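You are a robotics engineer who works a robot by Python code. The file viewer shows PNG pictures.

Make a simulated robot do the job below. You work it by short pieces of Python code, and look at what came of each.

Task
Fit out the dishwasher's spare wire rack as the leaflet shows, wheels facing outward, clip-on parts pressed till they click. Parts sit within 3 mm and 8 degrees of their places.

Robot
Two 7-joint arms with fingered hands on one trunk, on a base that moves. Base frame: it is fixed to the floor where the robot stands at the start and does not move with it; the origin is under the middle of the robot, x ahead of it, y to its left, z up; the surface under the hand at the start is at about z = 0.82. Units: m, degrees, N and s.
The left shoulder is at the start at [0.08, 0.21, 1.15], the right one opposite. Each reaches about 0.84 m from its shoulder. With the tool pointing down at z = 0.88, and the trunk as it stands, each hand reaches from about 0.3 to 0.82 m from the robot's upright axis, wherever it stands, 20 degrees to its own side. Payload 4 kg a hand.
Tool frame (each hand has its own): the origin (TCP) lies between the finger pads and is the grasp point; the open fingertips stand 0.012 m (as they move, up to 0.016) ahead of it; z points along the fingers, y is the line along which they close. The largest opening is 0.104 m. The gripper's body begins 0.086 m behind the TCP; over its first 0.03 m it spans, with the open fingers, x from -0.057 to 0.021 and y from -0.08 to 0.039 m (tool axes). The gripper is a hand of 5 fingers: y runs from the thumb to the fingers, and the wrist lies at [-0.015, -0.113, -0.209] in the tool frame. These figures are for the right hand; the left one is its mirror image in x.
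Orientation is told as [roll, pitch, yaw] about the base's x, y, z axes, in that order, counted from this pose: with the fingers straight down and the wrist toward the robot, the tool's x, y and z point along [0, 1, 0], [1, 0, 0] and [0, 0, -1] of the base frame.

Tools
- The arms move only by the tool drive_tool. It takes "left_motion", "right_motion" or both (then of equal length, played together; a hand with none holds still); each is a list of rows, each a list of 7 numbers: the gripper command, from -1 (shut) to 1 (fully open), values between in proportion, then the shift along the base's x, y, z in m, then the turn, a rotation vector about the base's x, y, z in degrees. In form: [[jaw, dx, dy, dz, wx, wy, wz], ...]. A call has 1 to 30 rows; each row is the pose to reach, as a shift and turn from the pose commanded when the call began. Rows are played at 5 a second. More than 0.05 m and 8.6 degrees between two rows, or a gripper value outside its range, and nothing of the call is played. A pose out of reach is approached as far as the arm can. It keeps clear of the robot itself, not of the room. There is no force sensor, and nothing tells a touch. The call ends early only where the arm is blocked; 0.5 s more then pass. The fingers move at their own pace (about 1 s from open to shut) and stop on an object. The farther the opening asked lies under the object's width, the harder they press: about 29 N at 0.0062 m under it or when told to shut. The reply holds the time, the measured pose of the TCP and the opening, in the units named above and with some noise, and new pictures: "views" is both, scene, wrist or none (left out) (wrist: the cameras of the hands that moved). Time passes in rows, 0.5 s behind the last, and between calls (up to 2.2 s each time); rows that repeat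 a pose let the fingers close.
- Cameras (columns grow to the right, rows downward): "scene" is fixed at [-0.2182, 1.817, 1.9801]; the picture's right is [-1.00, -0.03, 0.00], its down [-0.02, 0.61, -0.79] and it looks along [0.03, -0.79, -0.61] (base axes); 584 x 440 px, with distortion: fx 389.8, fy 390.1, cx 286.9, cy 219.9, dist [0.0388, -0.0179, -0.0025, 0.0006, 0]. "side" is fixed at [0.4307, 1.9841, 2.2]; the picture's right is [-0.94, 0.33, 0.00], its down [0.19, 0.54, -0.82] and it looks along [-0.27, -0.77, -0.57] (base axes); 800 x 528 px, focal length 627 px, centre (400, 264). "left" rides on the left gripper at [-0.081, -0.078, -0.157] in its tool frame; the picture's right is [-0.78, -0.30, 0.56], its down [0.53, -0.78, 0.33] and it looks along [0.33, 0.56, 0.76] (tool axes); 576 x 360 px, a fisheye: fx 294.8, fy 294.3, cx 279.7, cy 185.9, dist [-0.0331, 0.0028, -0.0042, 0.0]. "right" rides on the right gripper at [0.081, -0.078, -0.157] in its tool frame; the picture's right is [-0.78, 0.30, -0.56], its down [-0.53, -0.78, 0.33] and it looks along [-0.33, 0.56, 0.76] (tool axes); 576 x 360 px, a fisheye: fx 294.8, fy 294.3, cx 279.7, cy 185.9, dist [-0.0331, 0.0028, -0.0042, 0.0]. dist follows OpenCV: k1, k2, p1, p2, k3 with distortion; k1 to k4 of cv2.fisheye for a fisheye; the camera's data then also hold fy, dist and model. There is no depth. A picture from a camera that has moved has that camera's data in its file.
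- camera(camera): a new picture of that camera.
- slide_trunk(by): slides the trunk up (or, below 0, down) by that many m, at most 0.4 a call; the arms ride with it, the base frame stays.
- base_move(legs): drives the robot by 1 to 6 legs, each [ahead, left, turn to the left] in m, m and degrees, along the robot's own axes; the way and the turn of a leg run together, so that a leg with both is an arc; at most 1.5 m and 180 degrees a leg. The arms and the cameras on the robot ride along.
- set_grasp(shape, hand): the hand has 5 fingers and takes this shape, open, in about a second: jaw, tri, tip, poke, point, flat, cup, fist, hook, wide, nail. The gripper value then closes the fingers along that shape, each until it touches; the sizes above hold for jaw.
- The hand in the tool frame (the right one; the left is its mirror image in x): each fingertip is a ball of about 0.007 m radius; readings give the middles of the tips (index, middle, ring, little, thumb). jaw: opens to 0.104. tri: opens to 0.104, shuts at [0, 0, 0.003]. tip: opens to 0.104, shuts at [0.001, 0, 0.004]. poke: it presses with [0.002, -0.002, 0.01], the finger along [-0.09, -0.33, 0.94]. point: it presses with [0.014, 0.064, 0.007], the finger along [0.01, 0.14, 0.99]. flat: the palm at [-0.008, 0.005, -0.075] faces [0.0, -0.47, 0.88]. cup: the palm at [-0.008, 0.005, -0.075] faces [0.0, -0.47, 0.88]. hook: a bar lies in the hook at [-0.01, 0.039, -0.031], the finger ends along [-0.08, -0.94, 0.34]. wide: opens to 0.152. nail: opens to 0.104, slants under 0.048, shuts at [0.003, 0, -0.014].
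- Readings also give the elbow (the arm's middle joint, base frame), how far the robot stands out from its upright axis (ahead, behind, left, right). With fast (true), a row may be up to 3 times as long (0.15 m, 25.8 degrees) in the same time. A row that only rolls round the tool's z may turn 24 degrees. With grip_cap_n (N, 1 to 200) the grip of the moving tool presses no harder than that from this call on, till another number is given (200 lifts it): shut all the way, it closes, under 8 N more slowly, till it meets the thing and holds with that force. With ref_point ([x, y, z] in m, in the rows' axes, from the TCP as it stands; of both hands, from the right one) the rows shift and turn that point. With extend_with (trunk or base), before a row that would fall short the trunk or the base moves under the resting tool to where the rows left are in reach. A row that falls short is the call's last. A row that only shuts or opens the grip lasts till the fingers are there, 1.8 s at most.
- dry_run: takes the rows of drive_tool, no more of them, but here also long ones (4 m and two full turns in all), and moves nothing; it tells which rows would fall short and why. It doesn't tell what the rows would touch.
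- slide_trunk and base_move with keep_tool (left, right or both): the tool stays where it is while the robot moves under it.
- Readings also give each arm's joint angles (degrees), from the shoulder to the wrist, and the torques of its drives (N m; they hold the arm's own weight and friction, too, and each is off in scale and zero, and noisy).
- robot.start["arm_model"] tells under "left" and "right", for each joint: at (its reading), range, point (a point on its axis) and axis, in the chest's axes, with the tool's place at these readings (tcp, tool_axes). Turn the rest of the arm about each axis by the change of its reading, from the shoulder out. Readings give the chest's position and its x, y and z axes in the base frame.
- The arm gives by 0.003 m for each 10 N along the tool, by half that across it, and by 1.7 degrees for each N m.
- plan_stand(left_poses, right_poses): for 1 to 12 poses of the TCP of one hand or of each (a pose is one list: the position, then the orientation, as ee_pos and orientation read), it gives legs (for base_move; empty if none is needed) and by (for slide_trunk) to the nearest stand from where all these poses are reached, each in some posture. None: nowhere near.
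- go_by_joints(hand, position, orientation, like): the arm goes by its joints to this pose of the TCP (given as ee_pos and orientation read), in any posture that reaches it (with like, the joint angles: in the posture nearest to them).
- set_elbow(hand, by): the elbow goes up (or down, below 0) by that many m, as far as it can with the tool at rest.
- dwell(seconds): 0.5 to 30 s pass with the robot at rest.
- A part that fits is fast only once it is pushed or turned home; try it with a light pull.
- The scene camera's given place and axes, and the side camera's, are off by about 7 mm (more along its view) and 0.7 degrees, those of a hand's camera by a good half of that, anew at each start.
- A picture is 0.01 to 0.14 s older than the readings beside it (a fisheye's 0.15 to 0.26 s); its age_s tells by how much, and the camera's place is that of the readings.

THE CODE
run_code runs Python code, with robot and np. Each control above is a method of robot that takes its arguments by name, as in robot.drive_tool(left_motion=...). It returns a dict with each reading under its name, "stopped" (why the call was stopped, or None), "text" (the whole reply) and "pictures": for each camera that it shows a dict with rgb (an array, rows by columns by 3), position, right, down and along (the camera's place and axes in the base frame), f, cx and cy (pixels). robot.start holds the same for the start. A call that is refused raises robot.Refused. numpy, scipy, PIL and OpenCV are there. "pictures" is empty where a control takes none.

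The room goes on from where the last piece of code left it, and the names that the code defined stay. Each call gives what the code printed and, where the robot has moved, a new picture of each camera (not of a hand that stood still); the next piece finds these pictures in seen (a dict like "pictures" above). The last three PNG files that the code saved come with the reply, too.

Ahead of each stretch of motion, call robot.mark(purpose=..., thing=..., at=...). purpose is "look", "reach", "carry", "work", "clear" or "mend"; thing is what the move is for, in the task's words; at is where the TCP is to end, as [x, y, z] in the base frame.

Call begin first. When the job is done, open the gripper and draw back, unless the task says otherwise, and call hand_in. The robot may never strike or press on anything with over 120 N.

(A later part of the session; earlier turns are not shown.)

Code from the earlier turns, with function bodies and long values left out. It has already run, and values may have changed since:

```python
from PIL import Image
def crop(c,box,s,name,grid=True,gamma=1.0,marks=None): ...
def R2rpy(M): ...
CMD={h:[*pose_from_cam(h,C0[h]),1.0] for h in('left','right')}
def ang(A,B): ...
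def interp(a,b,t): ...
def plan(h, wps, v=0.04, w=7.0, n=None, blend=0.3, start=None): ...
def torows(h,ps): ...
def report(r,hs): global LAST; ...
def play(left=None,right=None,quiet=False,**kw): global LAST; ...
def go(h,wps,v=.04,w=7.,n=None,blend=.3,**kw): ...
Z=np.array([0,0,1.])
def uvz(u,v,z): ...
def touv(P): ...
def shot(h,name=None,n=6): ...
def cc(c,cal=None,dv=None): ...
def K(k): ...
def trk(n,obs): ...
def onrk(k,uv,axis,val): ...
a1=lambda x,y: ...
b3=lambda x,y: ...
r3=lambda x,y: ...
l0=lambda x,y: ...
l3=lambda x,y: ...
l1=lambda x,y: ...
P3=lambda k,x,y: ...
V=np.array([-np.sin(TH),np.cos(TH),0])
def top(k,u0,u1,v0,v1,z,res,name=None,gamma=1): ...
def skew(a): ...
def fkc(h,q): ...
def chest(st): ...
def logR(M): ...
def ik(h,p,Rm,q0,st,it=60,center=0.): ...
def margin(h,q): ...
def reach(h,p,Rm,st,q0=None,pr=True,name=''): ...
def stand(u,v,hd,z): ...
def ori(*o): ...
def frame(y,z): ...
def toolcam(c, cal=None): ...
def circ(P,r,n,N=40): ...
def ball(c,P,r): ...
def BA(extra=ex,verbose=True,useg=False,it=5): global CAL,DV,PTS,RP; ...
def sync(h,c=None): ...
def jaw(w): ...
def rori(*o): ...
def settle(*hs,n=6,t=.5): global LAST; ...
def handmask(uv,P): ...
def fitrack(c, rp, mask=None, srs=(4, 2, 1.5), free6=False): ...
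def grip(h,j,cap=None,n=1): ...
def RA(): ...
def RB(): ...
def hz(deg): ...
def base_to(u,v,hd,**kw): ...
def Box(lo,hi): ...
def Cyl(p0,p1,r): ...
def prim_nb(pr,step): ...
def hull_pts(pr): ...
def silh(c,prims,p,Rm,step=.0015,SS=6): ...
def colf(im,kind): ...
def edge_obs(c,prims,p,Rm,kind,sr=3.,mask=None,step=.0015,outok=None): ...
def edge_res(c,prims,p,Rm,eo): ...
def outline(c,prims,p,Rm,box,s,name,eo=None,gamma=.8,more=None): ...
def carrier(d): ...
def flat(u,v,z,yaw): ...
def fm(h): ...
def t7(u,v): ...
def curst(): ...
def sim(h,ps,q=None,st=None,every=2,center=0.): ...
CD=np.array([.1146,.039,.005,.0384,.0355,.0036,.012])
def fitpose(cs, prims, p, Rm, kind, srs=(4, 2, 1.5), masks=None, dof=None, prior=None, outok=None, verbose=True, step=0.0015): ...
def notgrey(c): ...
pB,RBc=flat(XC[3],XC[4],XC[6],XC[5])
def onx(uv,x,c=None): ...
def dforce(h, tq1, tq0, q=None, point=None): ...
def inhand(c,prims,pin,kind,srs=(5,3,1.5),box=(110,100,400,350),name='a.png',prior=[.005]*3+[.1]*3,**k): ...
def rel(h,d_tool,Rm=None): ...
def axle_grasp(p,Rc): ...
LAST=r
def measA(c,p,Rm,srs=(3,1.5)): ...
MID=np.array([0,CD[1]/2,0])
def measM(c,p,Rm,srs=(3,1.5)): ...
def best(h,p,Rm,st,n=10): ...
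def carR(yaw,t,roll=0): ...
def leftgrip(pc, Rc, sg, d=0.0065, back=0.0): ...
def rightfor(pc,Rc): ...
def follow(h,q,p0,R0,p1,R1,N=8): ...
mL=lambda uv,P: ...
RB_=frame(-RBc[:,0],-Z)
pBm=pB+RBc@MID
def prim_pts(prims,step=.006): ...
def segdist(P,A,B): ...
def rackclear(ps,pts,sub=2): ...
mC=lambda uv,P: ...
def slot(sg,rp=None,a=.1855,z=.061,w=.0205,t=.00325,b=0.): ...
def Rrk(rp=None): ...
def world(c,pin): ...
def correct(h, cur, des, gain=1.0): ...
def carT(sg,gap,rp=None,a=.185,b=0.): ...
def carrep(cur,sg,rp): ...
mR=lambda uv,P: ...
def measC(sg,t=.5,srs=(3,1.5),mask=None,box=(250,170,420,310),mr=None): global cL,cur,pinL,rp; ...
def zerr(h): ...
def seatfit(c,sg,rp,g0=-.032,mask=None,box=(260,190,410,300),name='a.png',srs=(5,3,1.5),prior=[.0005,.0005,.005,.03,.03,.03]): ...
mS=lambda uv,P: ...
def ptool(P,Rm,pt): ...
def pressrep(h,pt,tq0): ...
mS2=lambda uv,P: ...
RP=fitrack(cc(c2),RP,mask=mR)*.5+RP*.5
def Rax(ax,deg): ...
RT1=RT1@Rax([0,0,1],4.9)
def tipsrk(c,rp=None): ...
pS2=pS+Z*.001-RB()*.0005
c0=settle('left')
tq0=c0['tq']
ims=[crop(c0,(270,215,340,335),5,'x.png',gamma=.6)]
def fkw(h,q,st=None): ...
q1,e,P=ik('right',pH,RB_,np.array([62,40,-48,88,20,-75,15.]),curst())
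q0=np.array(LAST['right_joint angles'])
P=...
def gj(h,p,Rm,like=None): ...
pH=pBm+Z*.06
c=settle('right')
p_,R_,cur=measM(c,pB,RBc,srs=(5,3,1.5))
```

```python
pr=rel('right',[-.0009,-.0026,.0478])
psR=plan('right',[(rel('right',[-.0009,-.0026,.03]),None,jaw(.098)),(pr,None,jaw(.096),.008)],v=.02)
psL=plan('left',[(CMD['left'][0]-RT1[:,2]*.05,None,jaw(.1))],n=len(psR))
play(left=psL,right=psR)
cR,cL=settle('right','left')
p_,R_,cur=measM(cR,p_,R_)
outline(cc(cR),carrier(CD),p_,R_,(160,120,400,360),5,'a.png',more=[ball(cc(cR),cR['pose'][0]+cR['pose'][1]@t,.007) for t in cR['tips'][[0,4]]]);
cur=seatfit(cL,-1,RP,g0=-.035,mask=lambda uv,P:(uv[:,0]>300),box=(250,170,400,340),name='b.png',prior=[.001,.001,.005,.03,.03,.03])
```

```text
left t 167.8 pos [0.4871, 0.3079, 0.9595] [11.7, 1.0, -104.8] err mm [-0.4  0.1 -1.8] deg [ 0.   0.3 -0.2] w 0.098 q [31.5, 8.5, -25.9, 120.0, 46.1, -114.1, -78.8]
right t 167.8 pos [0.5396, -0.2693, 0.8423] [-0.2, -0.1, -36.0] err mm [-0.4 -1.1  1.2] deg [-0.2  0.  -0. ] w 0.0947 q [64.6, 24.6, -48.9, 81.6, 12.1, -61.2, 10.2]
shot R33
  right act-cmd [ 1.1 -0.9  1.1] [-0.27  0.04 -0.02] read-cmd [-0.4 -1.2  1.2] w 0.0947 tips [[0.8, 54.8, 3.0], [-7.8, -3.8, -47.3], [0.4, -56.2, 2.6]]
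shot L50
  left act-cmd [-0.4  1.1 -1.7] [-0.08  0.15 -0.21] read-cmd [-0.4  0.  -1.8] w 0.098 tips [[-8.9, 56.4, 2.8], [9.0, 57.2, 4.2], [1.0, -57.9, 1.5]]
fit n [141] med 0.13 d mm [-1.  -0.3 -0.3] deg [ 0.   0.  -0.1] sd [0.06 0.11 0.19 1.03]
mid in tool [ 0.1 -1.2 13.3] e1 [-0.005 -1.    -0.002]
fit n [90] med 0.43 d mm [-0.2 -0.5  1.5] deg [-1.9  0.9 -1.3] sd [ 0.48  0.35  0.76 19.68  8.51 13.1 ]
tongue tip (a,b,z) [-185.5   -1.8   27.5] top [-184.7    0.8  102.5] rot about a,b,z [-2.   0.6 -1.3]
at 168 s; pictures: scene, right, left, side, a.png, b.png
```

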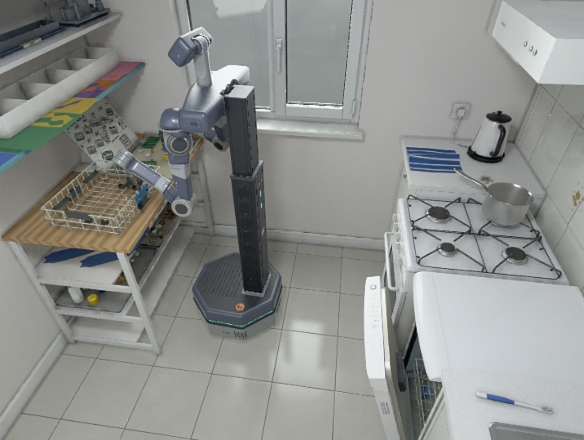

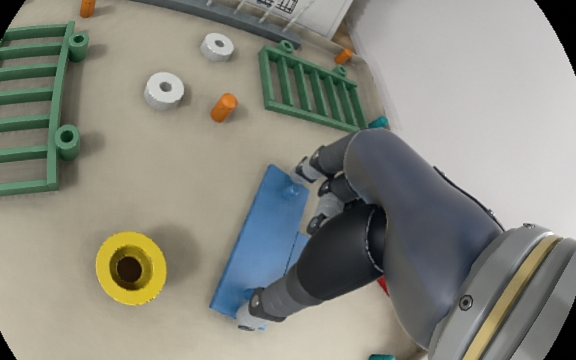

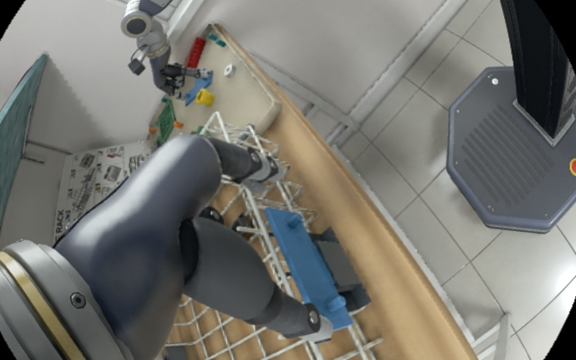

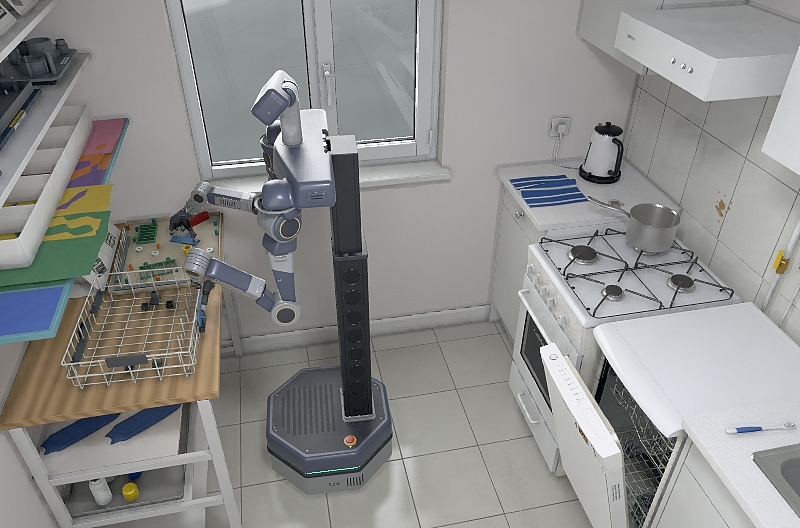

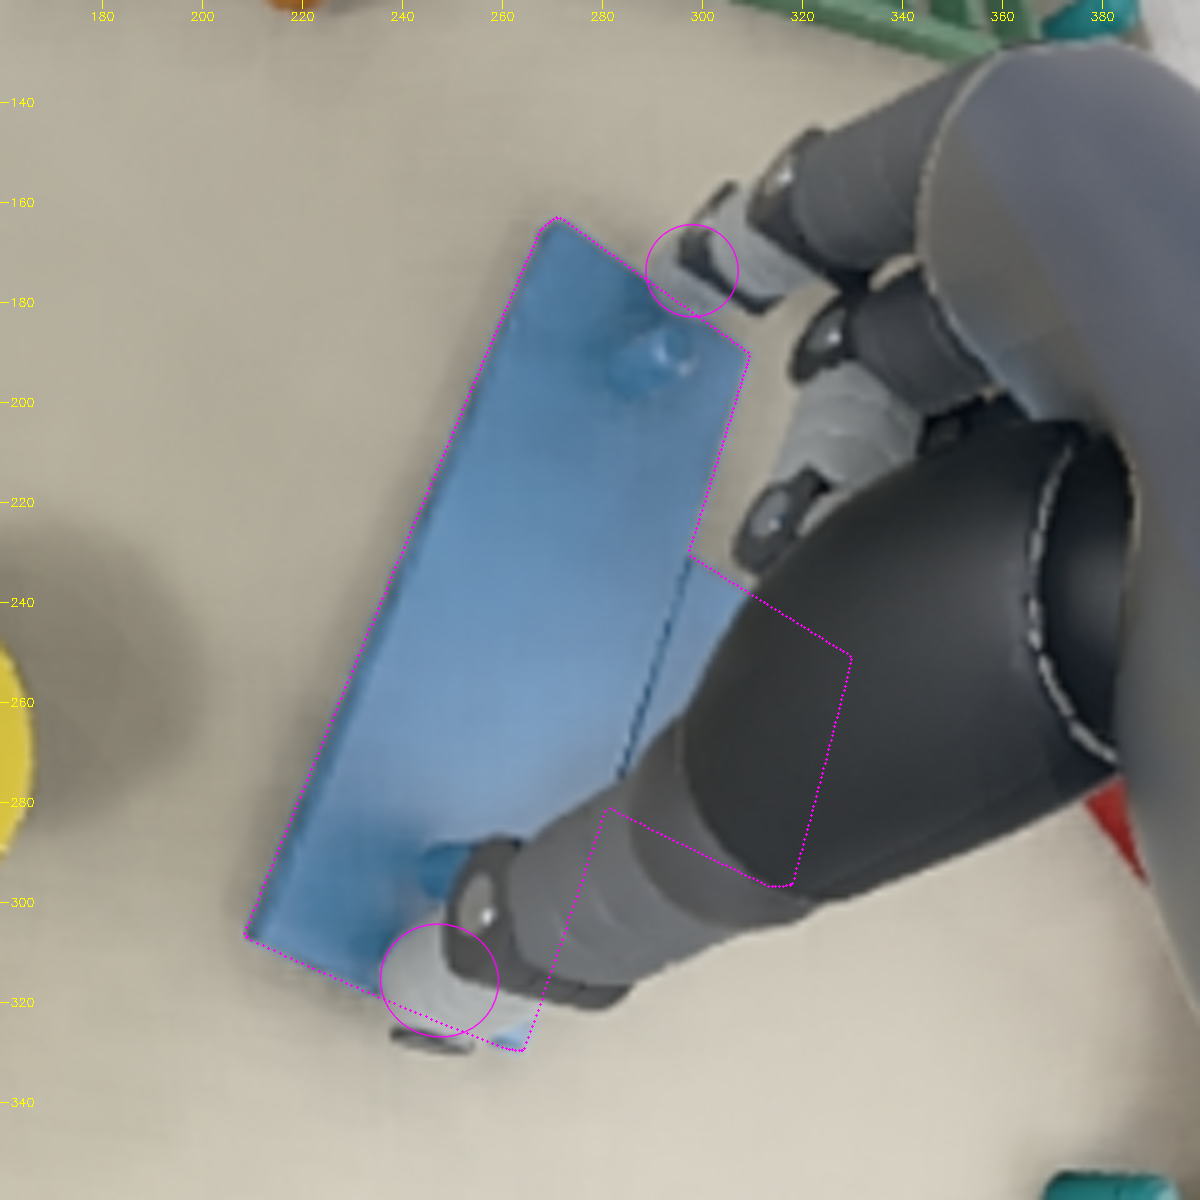

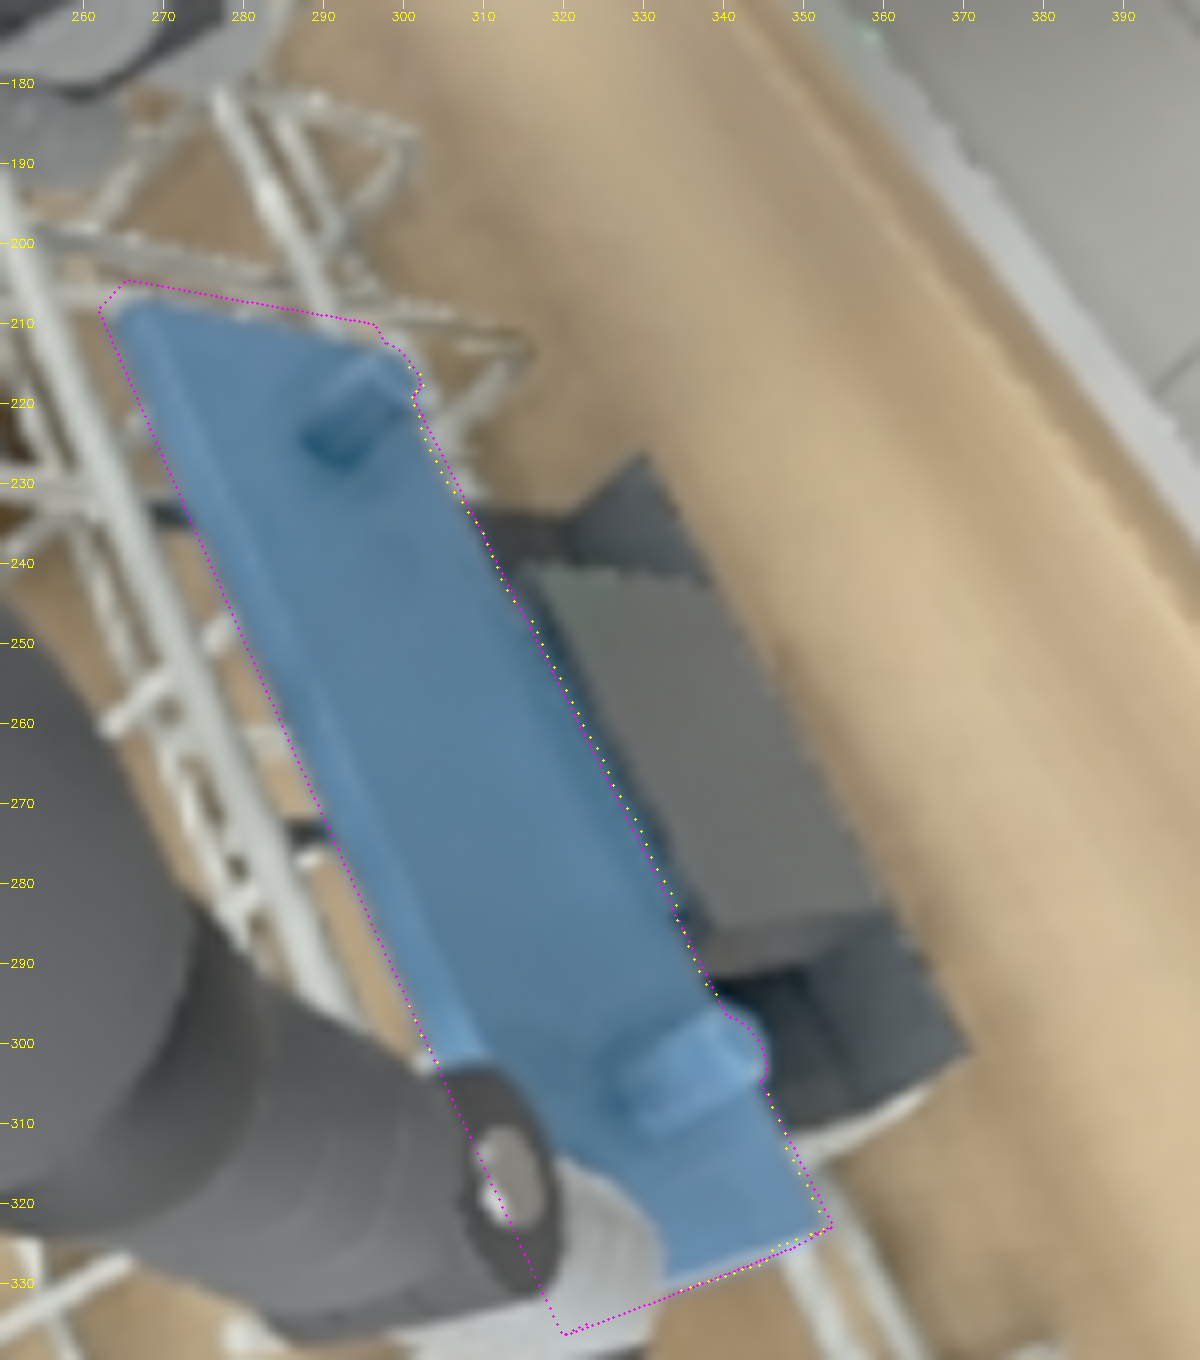

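```python
p=rel('right',[.0003,0,.0023]);Rm=CMD['right'][1]
play(right=[[p,Rm,jaw(.096)],[p,Rm,jaw(.096)]],quiet=True)
grip('right',-1,6);robot.dwell(seconds=.5)
robot.mark(purpose='carry',thing='second wheel carrier',at=(p+Z*.04).tolist())
go('right',[(p+Z*.04,None,-1)],v=.012)
c=settle('right')
pin0=(np.array([.0199,0,.013]),np.array([[0,-1,0],[-1,0,0],[0,0,-1.]]))
pi_,Ri_=inhand(c,carrier(CD),pin0,'blue',outok=notgrey,srs=(6,3,1.5))
print((pi_+Ri_@MID)*1e3,Ri_.round(3))
qR=np.array(LAST['right_joint angles']);qL=np.array(LAST['left_joint angles']);st=curst()
res=[]
for (u,v,z) in [(.56,.0,1.0),(.6,.03,1.0)]:
  for yaw in range(-105,-29,15):
    for t in (20,35,50):
      for ro in (-30,-15,0,15,30):
        pc=uvz(u,v,z);Rc=carR(yaw,t,ro);pr,RR=rightfor(pc,Rc);pl,RL=leftgrip(pc,Rc,1)
        ml,ql,Pl=follow('left',qL,*CMD['left'][:2],pl,RL,5)
        if ml<0: continue
        mr,qr,Pr=follow('right',qR,*CMD['right'][:2],pr,RR,5)
        if mr<6: continue
        res.append((.5*ang(CMD['left'][1],RL)+.5*ang(rori(0,-20,0),RL)+ang(CMD['right'][1],RR)-1.5*min(margin('left',ql),margin('right',qr),30),(u,v,z),yaw,t,ro,'R m%.0f rot%.0f'%(mr,ang(CMD['right'][1],RR)),qr.round(0).tolist(),'L m%.0f rot%.0f'%(ml,ang(CMD['left'][1],RL)),ql.round(0).tolist(),'el',touv(Pl[3]).round(2).tolist(),'wr',touv(Pl[5]).round(2).tolist()))
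res.sort(key=lambda x:x[0])
for r in res[:12]: print(round(r[0]),*r[1:])
```

```text
right t 169.5 pos [0.5414, -0.268, 0.8409] [-0.2, -0.2, -36.0] err mm [ 1.2 -0.1  2.1] deg [-0.3 -0.  -0. ] w 0.0902 q [64.6, 24.4, -48.9, 81.4, 12.0, -61.0, 10.2]
right t 172.0 pos [0.5406, -0.2697, 0.8788] [-0.2, 0.0, -36.0] err mm [ 0.4 -1.8  0. ] deg [-0.2  0.1 -0. ] w 0.0929 q [63.8, 26.6, -47.6, 86.5, 13.0, -67.8, 11.0]
shot R34
  right act-cmd [1.4 1.7 1.2] [-0.28  0.1  -0.05] read-cmd [ 0.4 -1.8 -0.1] w 0.0929 tips [[-0.7, 47.5, 4.7], [-8.3, -1.9, -57.9], [0.3, -53.9, 4.2]]
fit n [144] med 0.10 d mm [ 0.1 -1.4 -0.8] deg [ 0.2  3.1 -0.3] sd [0.23 0.1  0.7  9.34 6.99 3.77]
[ 0.12190575 -1.2751584  13.31644005] [[-0.006 -0.999 -0.054]
 [-1.     0.006  0.004]
 [-0.004  0.054 -0.999]]
72 (0.6, 0.03, 1.0) -105 35 -15 R m31 rot40 [53.0, 44.0, -52.0, 90.0, 58.0, -82.0, 27.0] L m15 rot60 [-12.0, 46.0, -19.0, 36.0, 109.0, -68.0, -88.0] el [0.39, 0.41, 1.05] wr [0.65, 0.26, 1.02]
72 (0.56, 0.0, 1.0) -105 35 0 R m31 rot35 [58.0, 21.0, -38.0, 108.0, 42.0, -84.0, 15.0] L m15 rot58 [-17.0, 48.0, -20.0, 33.0, 110.0, -73.0, -101.0] el [0.39, 0.39, 1.06] wr [0.64, 0.22, 1.02]
73 (0.56, 0.0, 1.0) -90 35 0 R m30 rot43 [61.0, 31.0, -44.0, 98.0, 58.0, -85.0, 5.0] L m15 rot57 [-13.0, 35.0, -24.0, 56.0, 108.0, -52.0, -94.0] el [0.34, 0.42, 1.01] wr [0.58, 0.24, 1.02]
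73 (0.6, 0.03, 1.0) -90 35 0 R m35 rot43 [54.0, 35.0, -46.0, 93.0, 57.0, -78.0, 10.0] L m16 rot57 [-10.0, 39.0, -21.0, 48.0, 108.0, -59.0, -96.0] el [0.36, 0.42, 1.03] wr [0.62, 0.27, 1.02]
73 (0.6, 0.03, 1.0) -90 20 0 R m33 rot34 [51.0, 39.0, -51.0, 99.0, 44.0, -82.0, 16.0] L m16 rot71 [-19.0, 40.0, -4.0, 33.0, 117.0, -72.0, -115.0] el [0.35, 0.39, 1.03] wr [0.62, 0.26, 0.96]
75 (0.6, 0.03, 1.0) -90 35 -15 R m31 rot49 [51.0, 52.0, -56.0, 79.0, 72.0, -82.0, 11.0] L m16 rot62 [-9.0, 33.0, -24.0, 58.0, 105.0, -48.0, -81.0] el [0.34, 0.44, 1.01] wr [0.58, 0.27, 1.02]
75 (0.56, 0.0, 1.0) -105 35 -15 R m27 rot40 [62.0, 40.0, -52.0, 95.0, 60.0, -87.0, 22.0] L m15 rot60 [-15.0, 41.0, -22.0, 46.0, 108.0, -61.0, -85.0] el [0.36, 0.41, 1.03] wr [0.61, 0.23, 1.02]
75 (0.56, 0.0, 1.0) -90 50 0 R m31 rot55 [62.0, 29.0, -40.0, 89.0, 70.0, -84.0, 0.0] L m15 rot43 [-7.0, 40.0, -38.0, 62.0, 90.0, -49.0, -70.0] el [0.37, 0.44, 1.03] wr [0.58, 0.22, 1.08]
75 (0.6, 0.03, 1.0) -90 50 0 R m37 rot55 [54.0, 32.0, -41.0, 85.0, 69.0, -77.0, 4.0] L m15 rot43 [-5.0, 44.0, -35.0, 56.0, 94.0, -55.0, -75.0] el [0.38, 0.44, 1.04] wr [0.62, 0.25, 1.08]
76 (0.56, 0.0, 1.0) -90 20 0 R m28 rot34 [59.0, 34.0, -49.0, 105.0, 45.0, -87.0, 9.0] L m16 rot71 [-23.0, 34.0, -5.0, 42.0, 120.0, -65.0, -115.0] el [0.32, 0.39, 1.01] wr [0.58, 0.23, 0.96]
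76 (0.6, 0.03, 1.0) -105 50 -15 R m34 rot53 [55.0, 36.0, -45.0, 84.0, 68.0, -79.0, 17.0] L m15 rot45 [-7.0, 49.0, -32.0, 46.0, 98.0, -62.0, -72.0] el [0.4, 0.43, 1.06] wr [0.64, 0.25, 1.08]
76 (0.6, 0.03, 1.0) -90 20 -15 R m28 rot39 [49.0, 58.0, -62.0, 85.0, 62.0, -85.0, 20.0] L m16 rot76 [-20.0, 33.0, -4.0, 44.0, 120.0, -60.0, -101.0] el [0.32, 0.4, 1.01] wr [0.58, 0.26, 0.96]
at 173 s; pictures: scene, right, side, a.png
```

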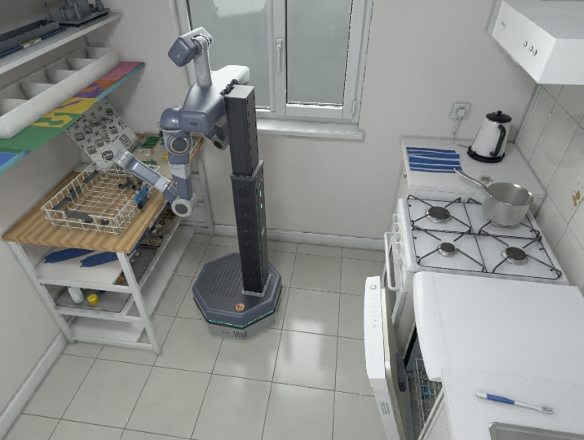

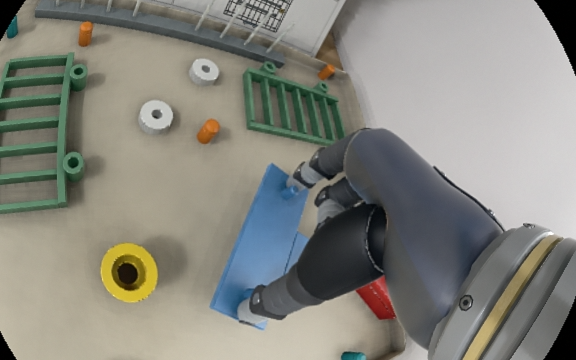

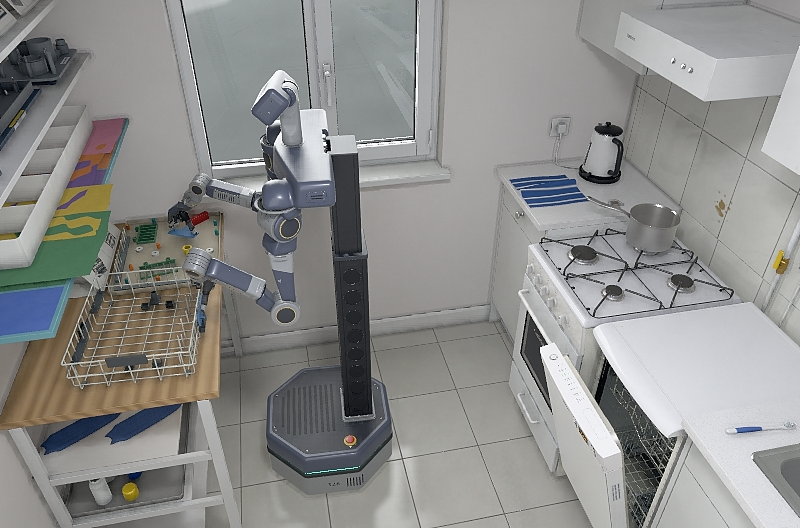

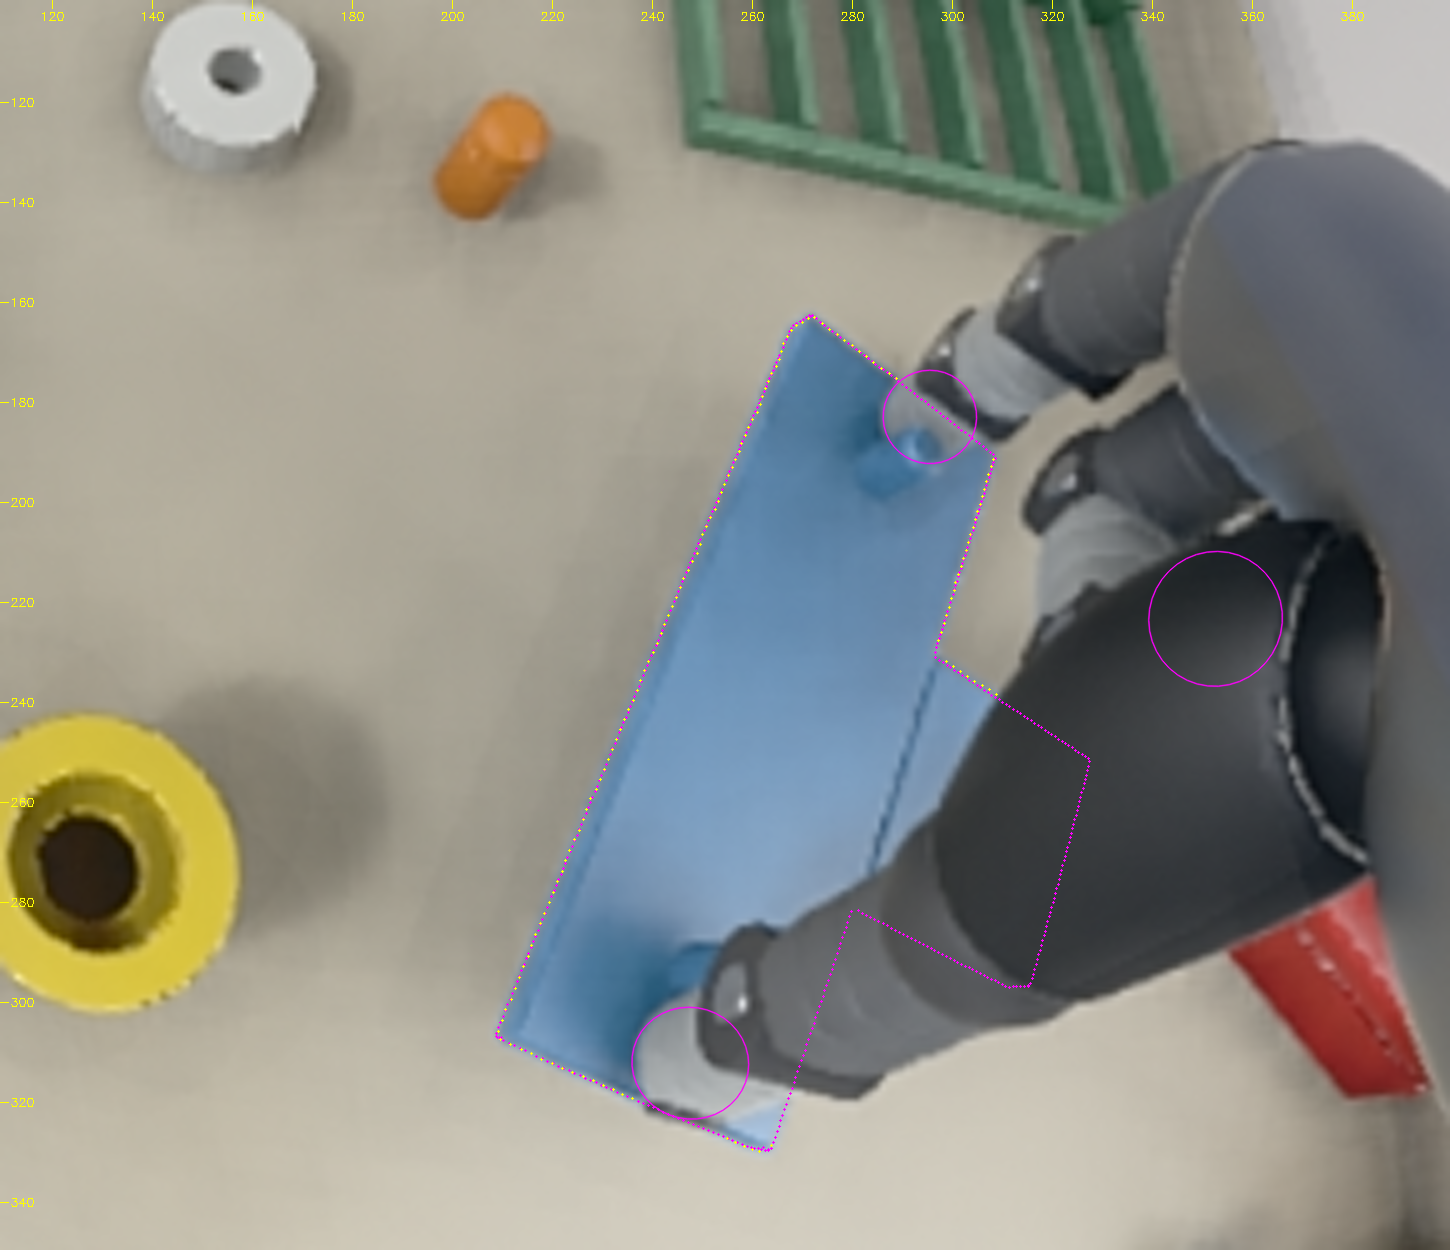

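```python
pcH=uvz(.57,.0,1.0);RcH=carR(-90,42,0)
pr,RR=rightfor(pcH,RcH);pl,RL=leftgrip(pcH,RcH,1)
psL=plan('left',[(CMD['left'][0]+Z*.04-V*.04,interp(CMD['left'],[pl,RL,0],.15)[1],jaw(.08)),(pl-RL[:,2]*.05,RL,jaw(.034))],w=5,v=.03);psR=plan('right',[(pr,RR,-1)],n=len(psL))
oL=sim('left',psL,every=4,center=.1)
r=robot.dry_run(left_motion=torows('left',psL+[[pl,RL,jaw(.034)]]),right_motion=torows('right',psR+psR[-1:]));print(len(psL),r['text'])
if 'every row' in r['text']:
    robot.mark(purpose='carry',thing='second wheel carrier',at=pr.tolist())
    play(left=psL,right=psR)
    cL,cR=settle('left','right')
    pi_,Ri_=inhand(cR,carrier(CD),(pi_,Ri_),'blue',srs=(6,3,1.5),masks=[lambda uv,P:((uv[:,0]<292)&(uv[:,1]<300)&~((uv[:,0]>280)&(uv[:,1]<200)))|(uv[:,0]<235)|((uv[:,1]>195)&(uv[:,1]<235))],name='c.png')
    print((pi_+Ri_@MID)*1e3,Ri_.round(3))
    tp,tR=cR['pose'];pc=tp+tR@pi_;Rc=tR@Ri_
    lp,lR=cL['pose'];print('in left',((pc-lp)@lR*1e3).round(1),(lR.T@Rc).round(3))
    outline(cc(cL),carrier(CD),pc,Rc,(260,190,440,340),7,'a.png')
```

```text
0 [0.451 0.354 0.966] [  43.   12.  -40.  119.   50. -111.  -74.] err 0.0 m 4 el [0.22 0.5  0.97] wr [0.44 0.47 1.17]
4 [0.473 0.268 1.006] [ 57.  43. -79. 113.  80. -73. -51.] err 0.0 m 34 el [0.3  0.63 1.05] wr [0.47 0.43 1.18]
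8 [0.516 0.165 1.017] [ 36.  39. -68.  96.  86. -61. -56.] err 0.0 m 51 el [0.34 0.57 1.03] wr [0.53 0.37 1.14]
12 [0.559 0.062 1.027] [  8.  37. -45.  74.  96. -53. -70.] err 0.0 m 62 el [0.36 0.48 1.02] wr [0.57 0.29 1.1 ]
14 [0.57  0.037 1.03 ] [ -3.  37. -32.  67.  96. -54. -76.] err 0.0 m 61 el [0.36 0.45 1.02] wr [0.59 0.27 1.09]
15 every row is in reach
left fingertips at the last pose, as now bent (base frame): [[0.553, -0.1, 1.036], [0.57, -0.103, 1.035], [0.596, -0.018, 1.028], [0.608, -0.014, 1.031], [0.57, -0.024, 0.951]]
right fingertips at the last pose, as now bent (base frame): [[0.614, -0.087, 0.993], [0.558, -0.127, 1.037], [0.554, -0.144, 1.032], [0.552, -0.157, 1.028], [0.513, -0.076, 0.994]]
left t 176.4 pos [0.5716, -0.0253, 1.0301] [-0.2, -47.9, -96.4] err mm [ 1.  -0.1  0.5] deg [ 0.1  0.1 -0.3] w 0.0348 q [-7.6, 34.8, -23.1, 68.3, 90.3, -57.9, -74.1]
right t 176.4 pos [0.5672, -0.0854, 0.9968] [39.2, 0.2, -6.6] err mm [ 1.8 -0.5 -0.2] deg [0.3 0.1 0. ] w 0.0912 q [59.5, 31.2, -40.3, 92.4, 64.0, -84.0, 3.1]
shot L51
  left act-cmd [ 0.1 -0.4  0.2] [ 0.    0.15 -0.14] read-cmd [0.9 0.  0.4] w 0.0348 tips [[-8.7, 23.3, 4.5], [9.0, 24.4, 4.8], [-0.2, -25.1, 2.7]]
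shot R35
  right act-cmd [ 2.7 -1.1  0.5] [0.18 0.13 0.03] read-cmd [ 1.8 -0.5 -0.2] w 0.0921 tips [[-0.7, 47.5, 4.7], [-8.3, -1.9, -57.9], [-0.9, -52.3, 3.3]]
fit n [135] med 0.15 d mm [-1.9 -0.2  4.6] deg [-3.7 -3.4 -2.1] sd [ 0.38  0.12  1.14 18.51  9.2   5.76]
[-1.81059461 -0.74995214 16.67853951] [[-0.043 -0.999  0.005]
 [-0.997  0.043 -0.059]
 [ 0.059 -0.007 -0.998]]
in left [ 2.7 -1.4 49.2] [[-0.997  0.04  -0.062]
 [-0.059  0.058  0.997]
 [ 0.043  0.998 -0.055]]
at 177 s; pictures: scene, right, left, side, c.png, a.png
```

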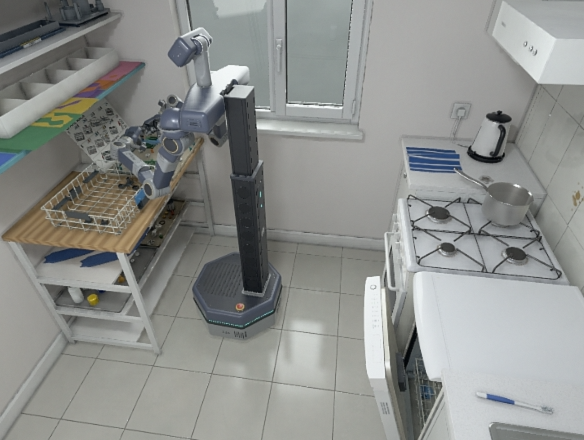

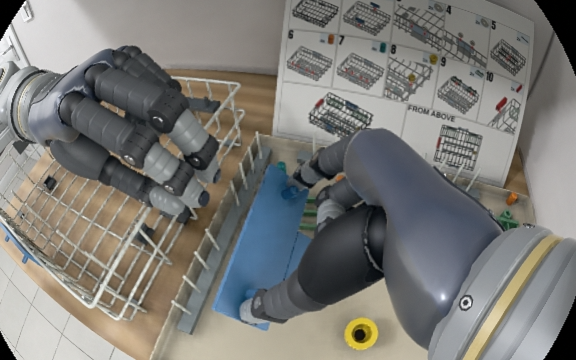

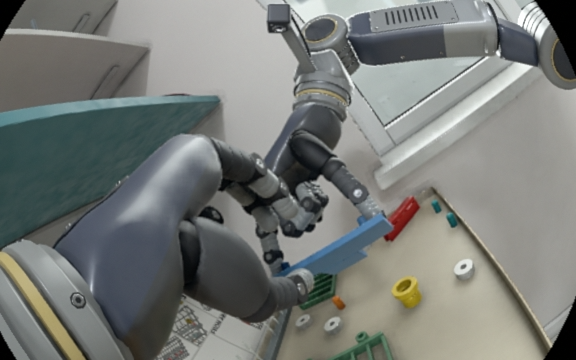

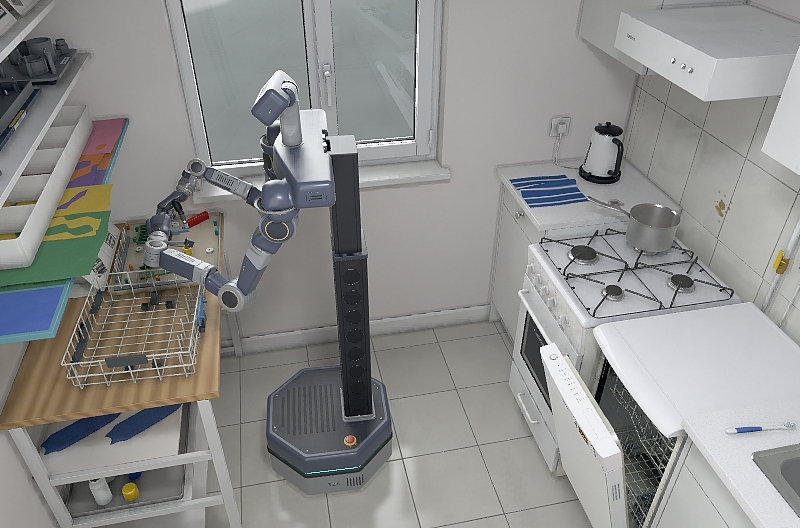

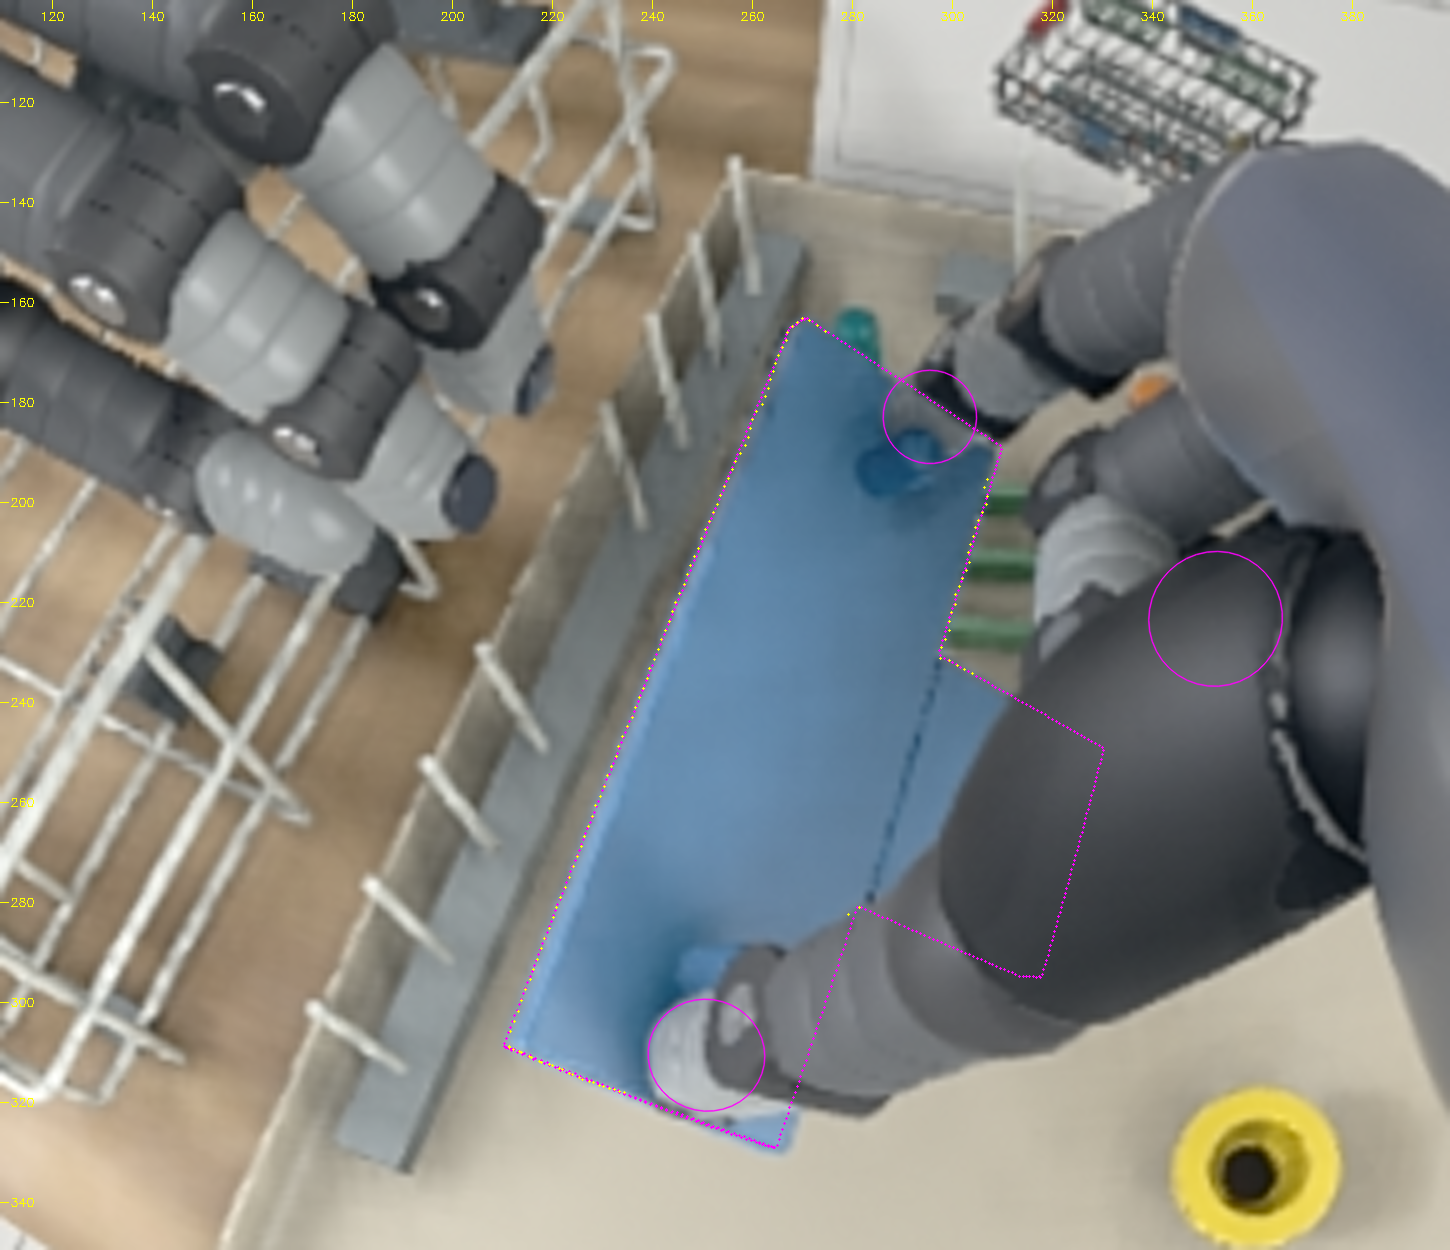

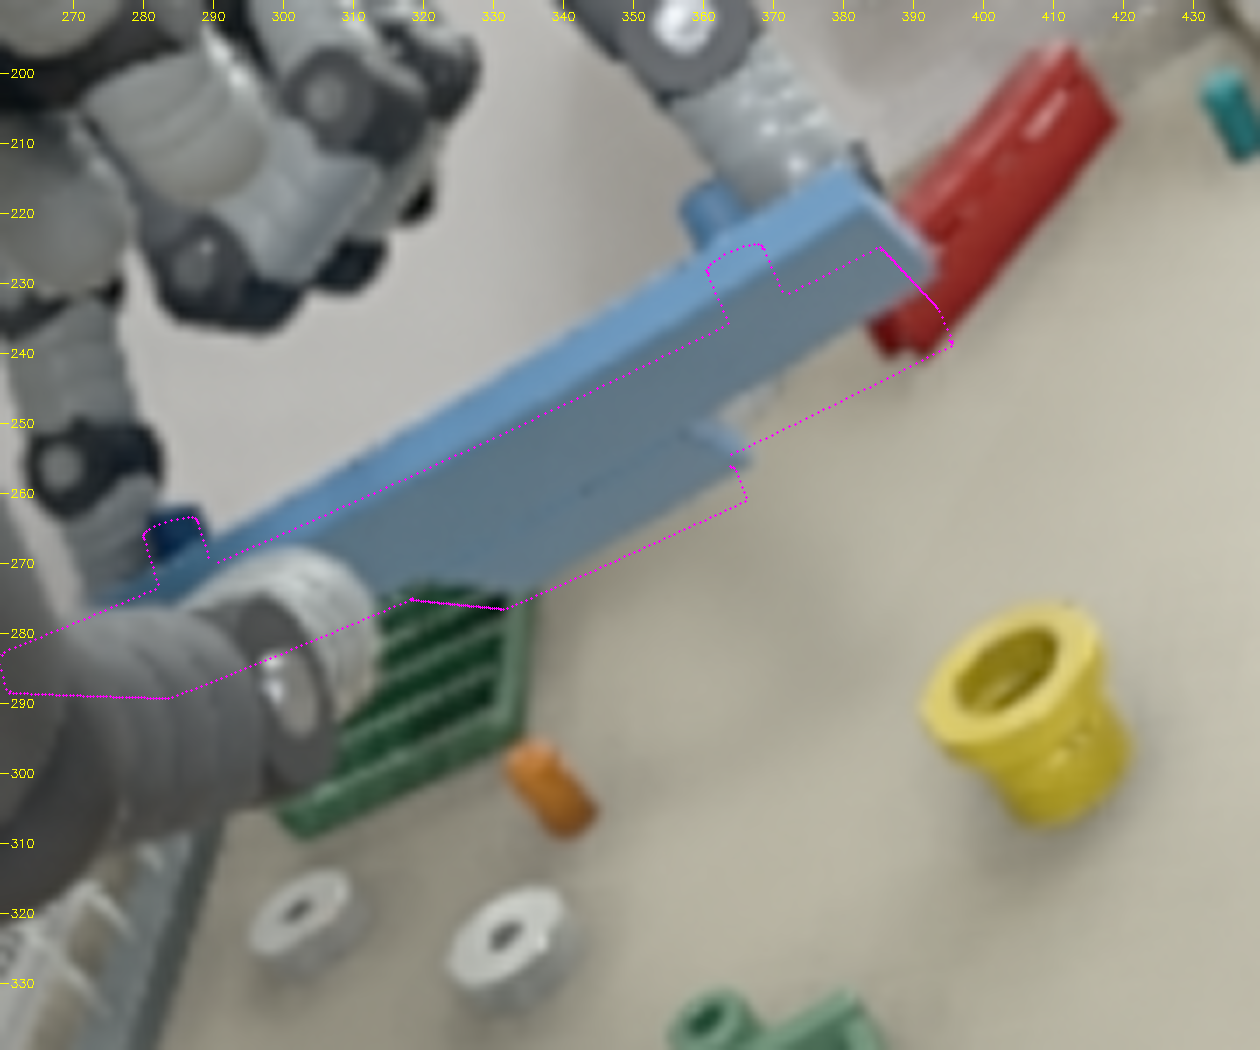

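```python
mRc=lambda uv,P:((uv[:,0]<292)&(uv[:,1]<300)&~((uv[:,0]>280)&(uv[:,1]<200)))|(uv[:,0]<235)|((uv[:,1]>195)&(uv[:,1]<235))
mLc=lambda uv,P:(uv[:,0]>316)|((uv[:,1]<266)&(uv[:,0]>290))
pc0=tp+tR@pin0[0];Rc0=tR@pin0[1]
p2,R2,E=fitpose([cc(cR),cc(cL)],carrier(CD),pc0,Rc0,'blue',srs=(6,3,2),masks=[mRc,mLc],prior=[.003]*3+[.05]*3)
print('in left',((p2-lp)@lR*1e3).round(1),(lR.T@R2).round(3),'mid in right',((p2+R2@MID-tp)@tR*1e3).round(1))
outline(cc(cL),carrier(CD),p2,R2,(260,190,440,340),6,'a.png',E[1]);outline(cc(cR),carrier(CD),p2,R2,(190,150,350,340),5,'b.png',E[0]);
```

```text
fit n [122, 86] med 0.18 d mm [-2.1 -0.5  0.4] deg [1.  0.4 1.4] sd [0.1  0.05 0.06 4.37 1.97 1.31]
in left [ 2.3  3.1 47.4] [[-1.     0.01   0.021]
 [ 0.021  0.033  0.999]
 [ 0.009  0.999 -0.033]] mid in right [-0.3 -1.7 12.5]
at 177 s; pictures: a.png, b.png
```

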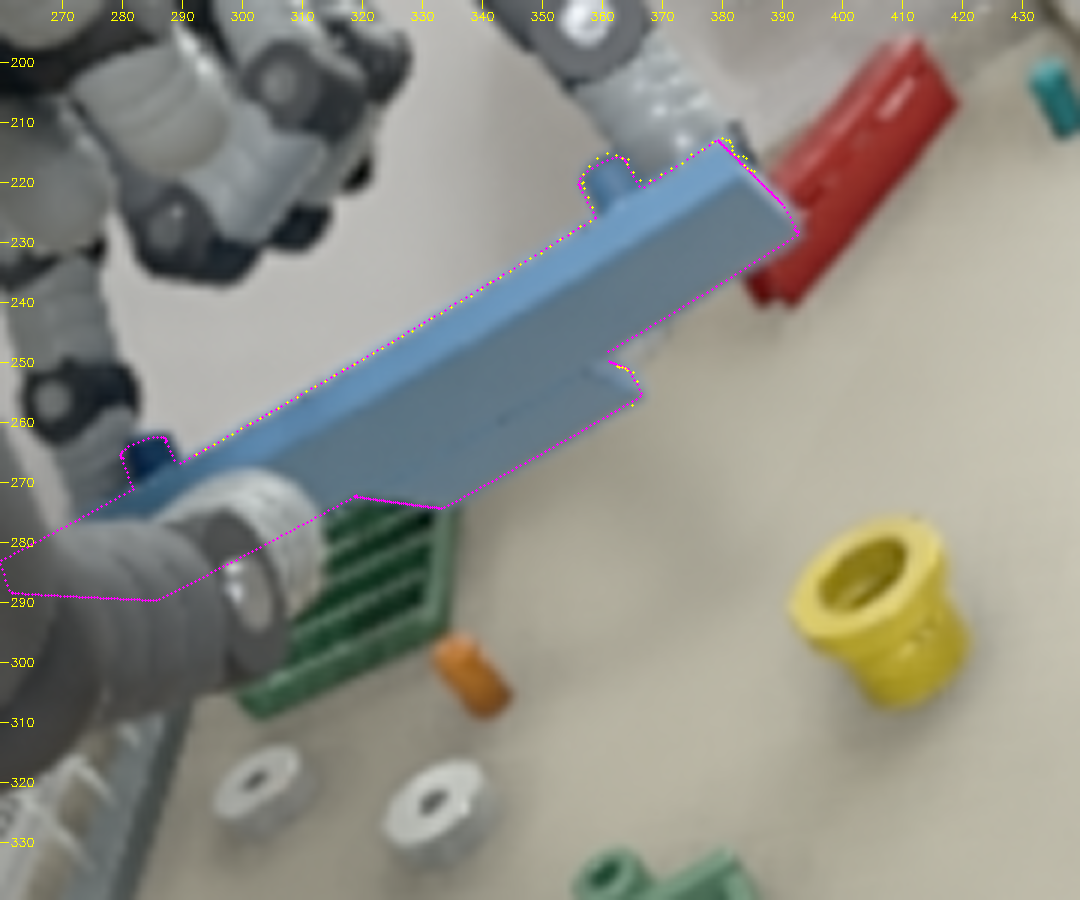

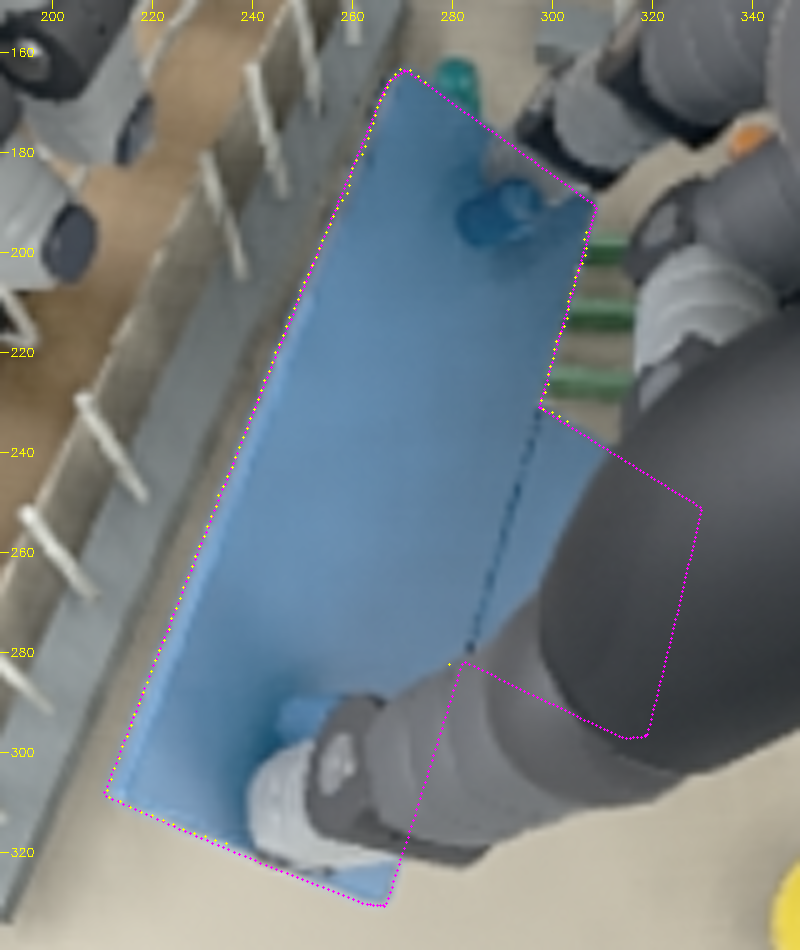

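```python
p=rel('left',[.0023,.0015,.051])
robot.mark(purpose='reach',thing='second wheel carrier',at=p.tolist())
go('left',[(p,None,jaw(.02))],v=.018)
grip('left',-1,14)
cL,cR=settle('left','right');lp,lR=cL['pose']
outline(cc(cL),carrier(CD),p2,R2,(220,160,400,310),6,'a.png');outline(cc(cR),carrier(CD),p2,R2,(190,150,350,340),5,'b.png');print('in left',((p2-lp)@lR*1e3).round(1))
```

```text
left t 178.4 pos [0.5684, -0.0626, 0.9957] [-0.2, -47.9, -96.4] err mm [-0.3  1.6 -0.9] deg [ 0.1  0.1 -0.3] w 0.0191 q [-14.1, 36.9, -21.6, 57.9, 94.6, -53.5, -82.9]
left t 179.9 pos [0.5684, -0.0626, 0.9959] [-0.2, -48.0, -96.3] err mm [-0.3  1.6 -0.7] deg [ 0.   0.1 -0.2] w 0.0016 q [-14.1, 36.9, -21.6, 58.0, 94.6, -53.5, -82.9]
shot L52
  left act-cmd [-0.4  1.8 -1.6] [-0.01  0.14 -0.17] read-cmd [-0.2  1.6 -0.7] w 0.0015 tips [[-7.9, 8.5, 4.2], [7.8, 8.7, 4.3], [-0.1, -6.2, 2.7]]
shot R36
  right act-cmd [ 2.7 -0.9  0.2] [0.18 0.14 0.04] read-cmd [ 1.7 -0.3 -0.5] w 0.0926 tips [[-0.7, 47.5, 4.7], [-8.3, -1.9, -57.9], [0.1, -52.6, 3.6]]
in left [ 0.5  4.4 -3.1]
at 180 s; pictures: scene, left, side, a.png, b.png
```

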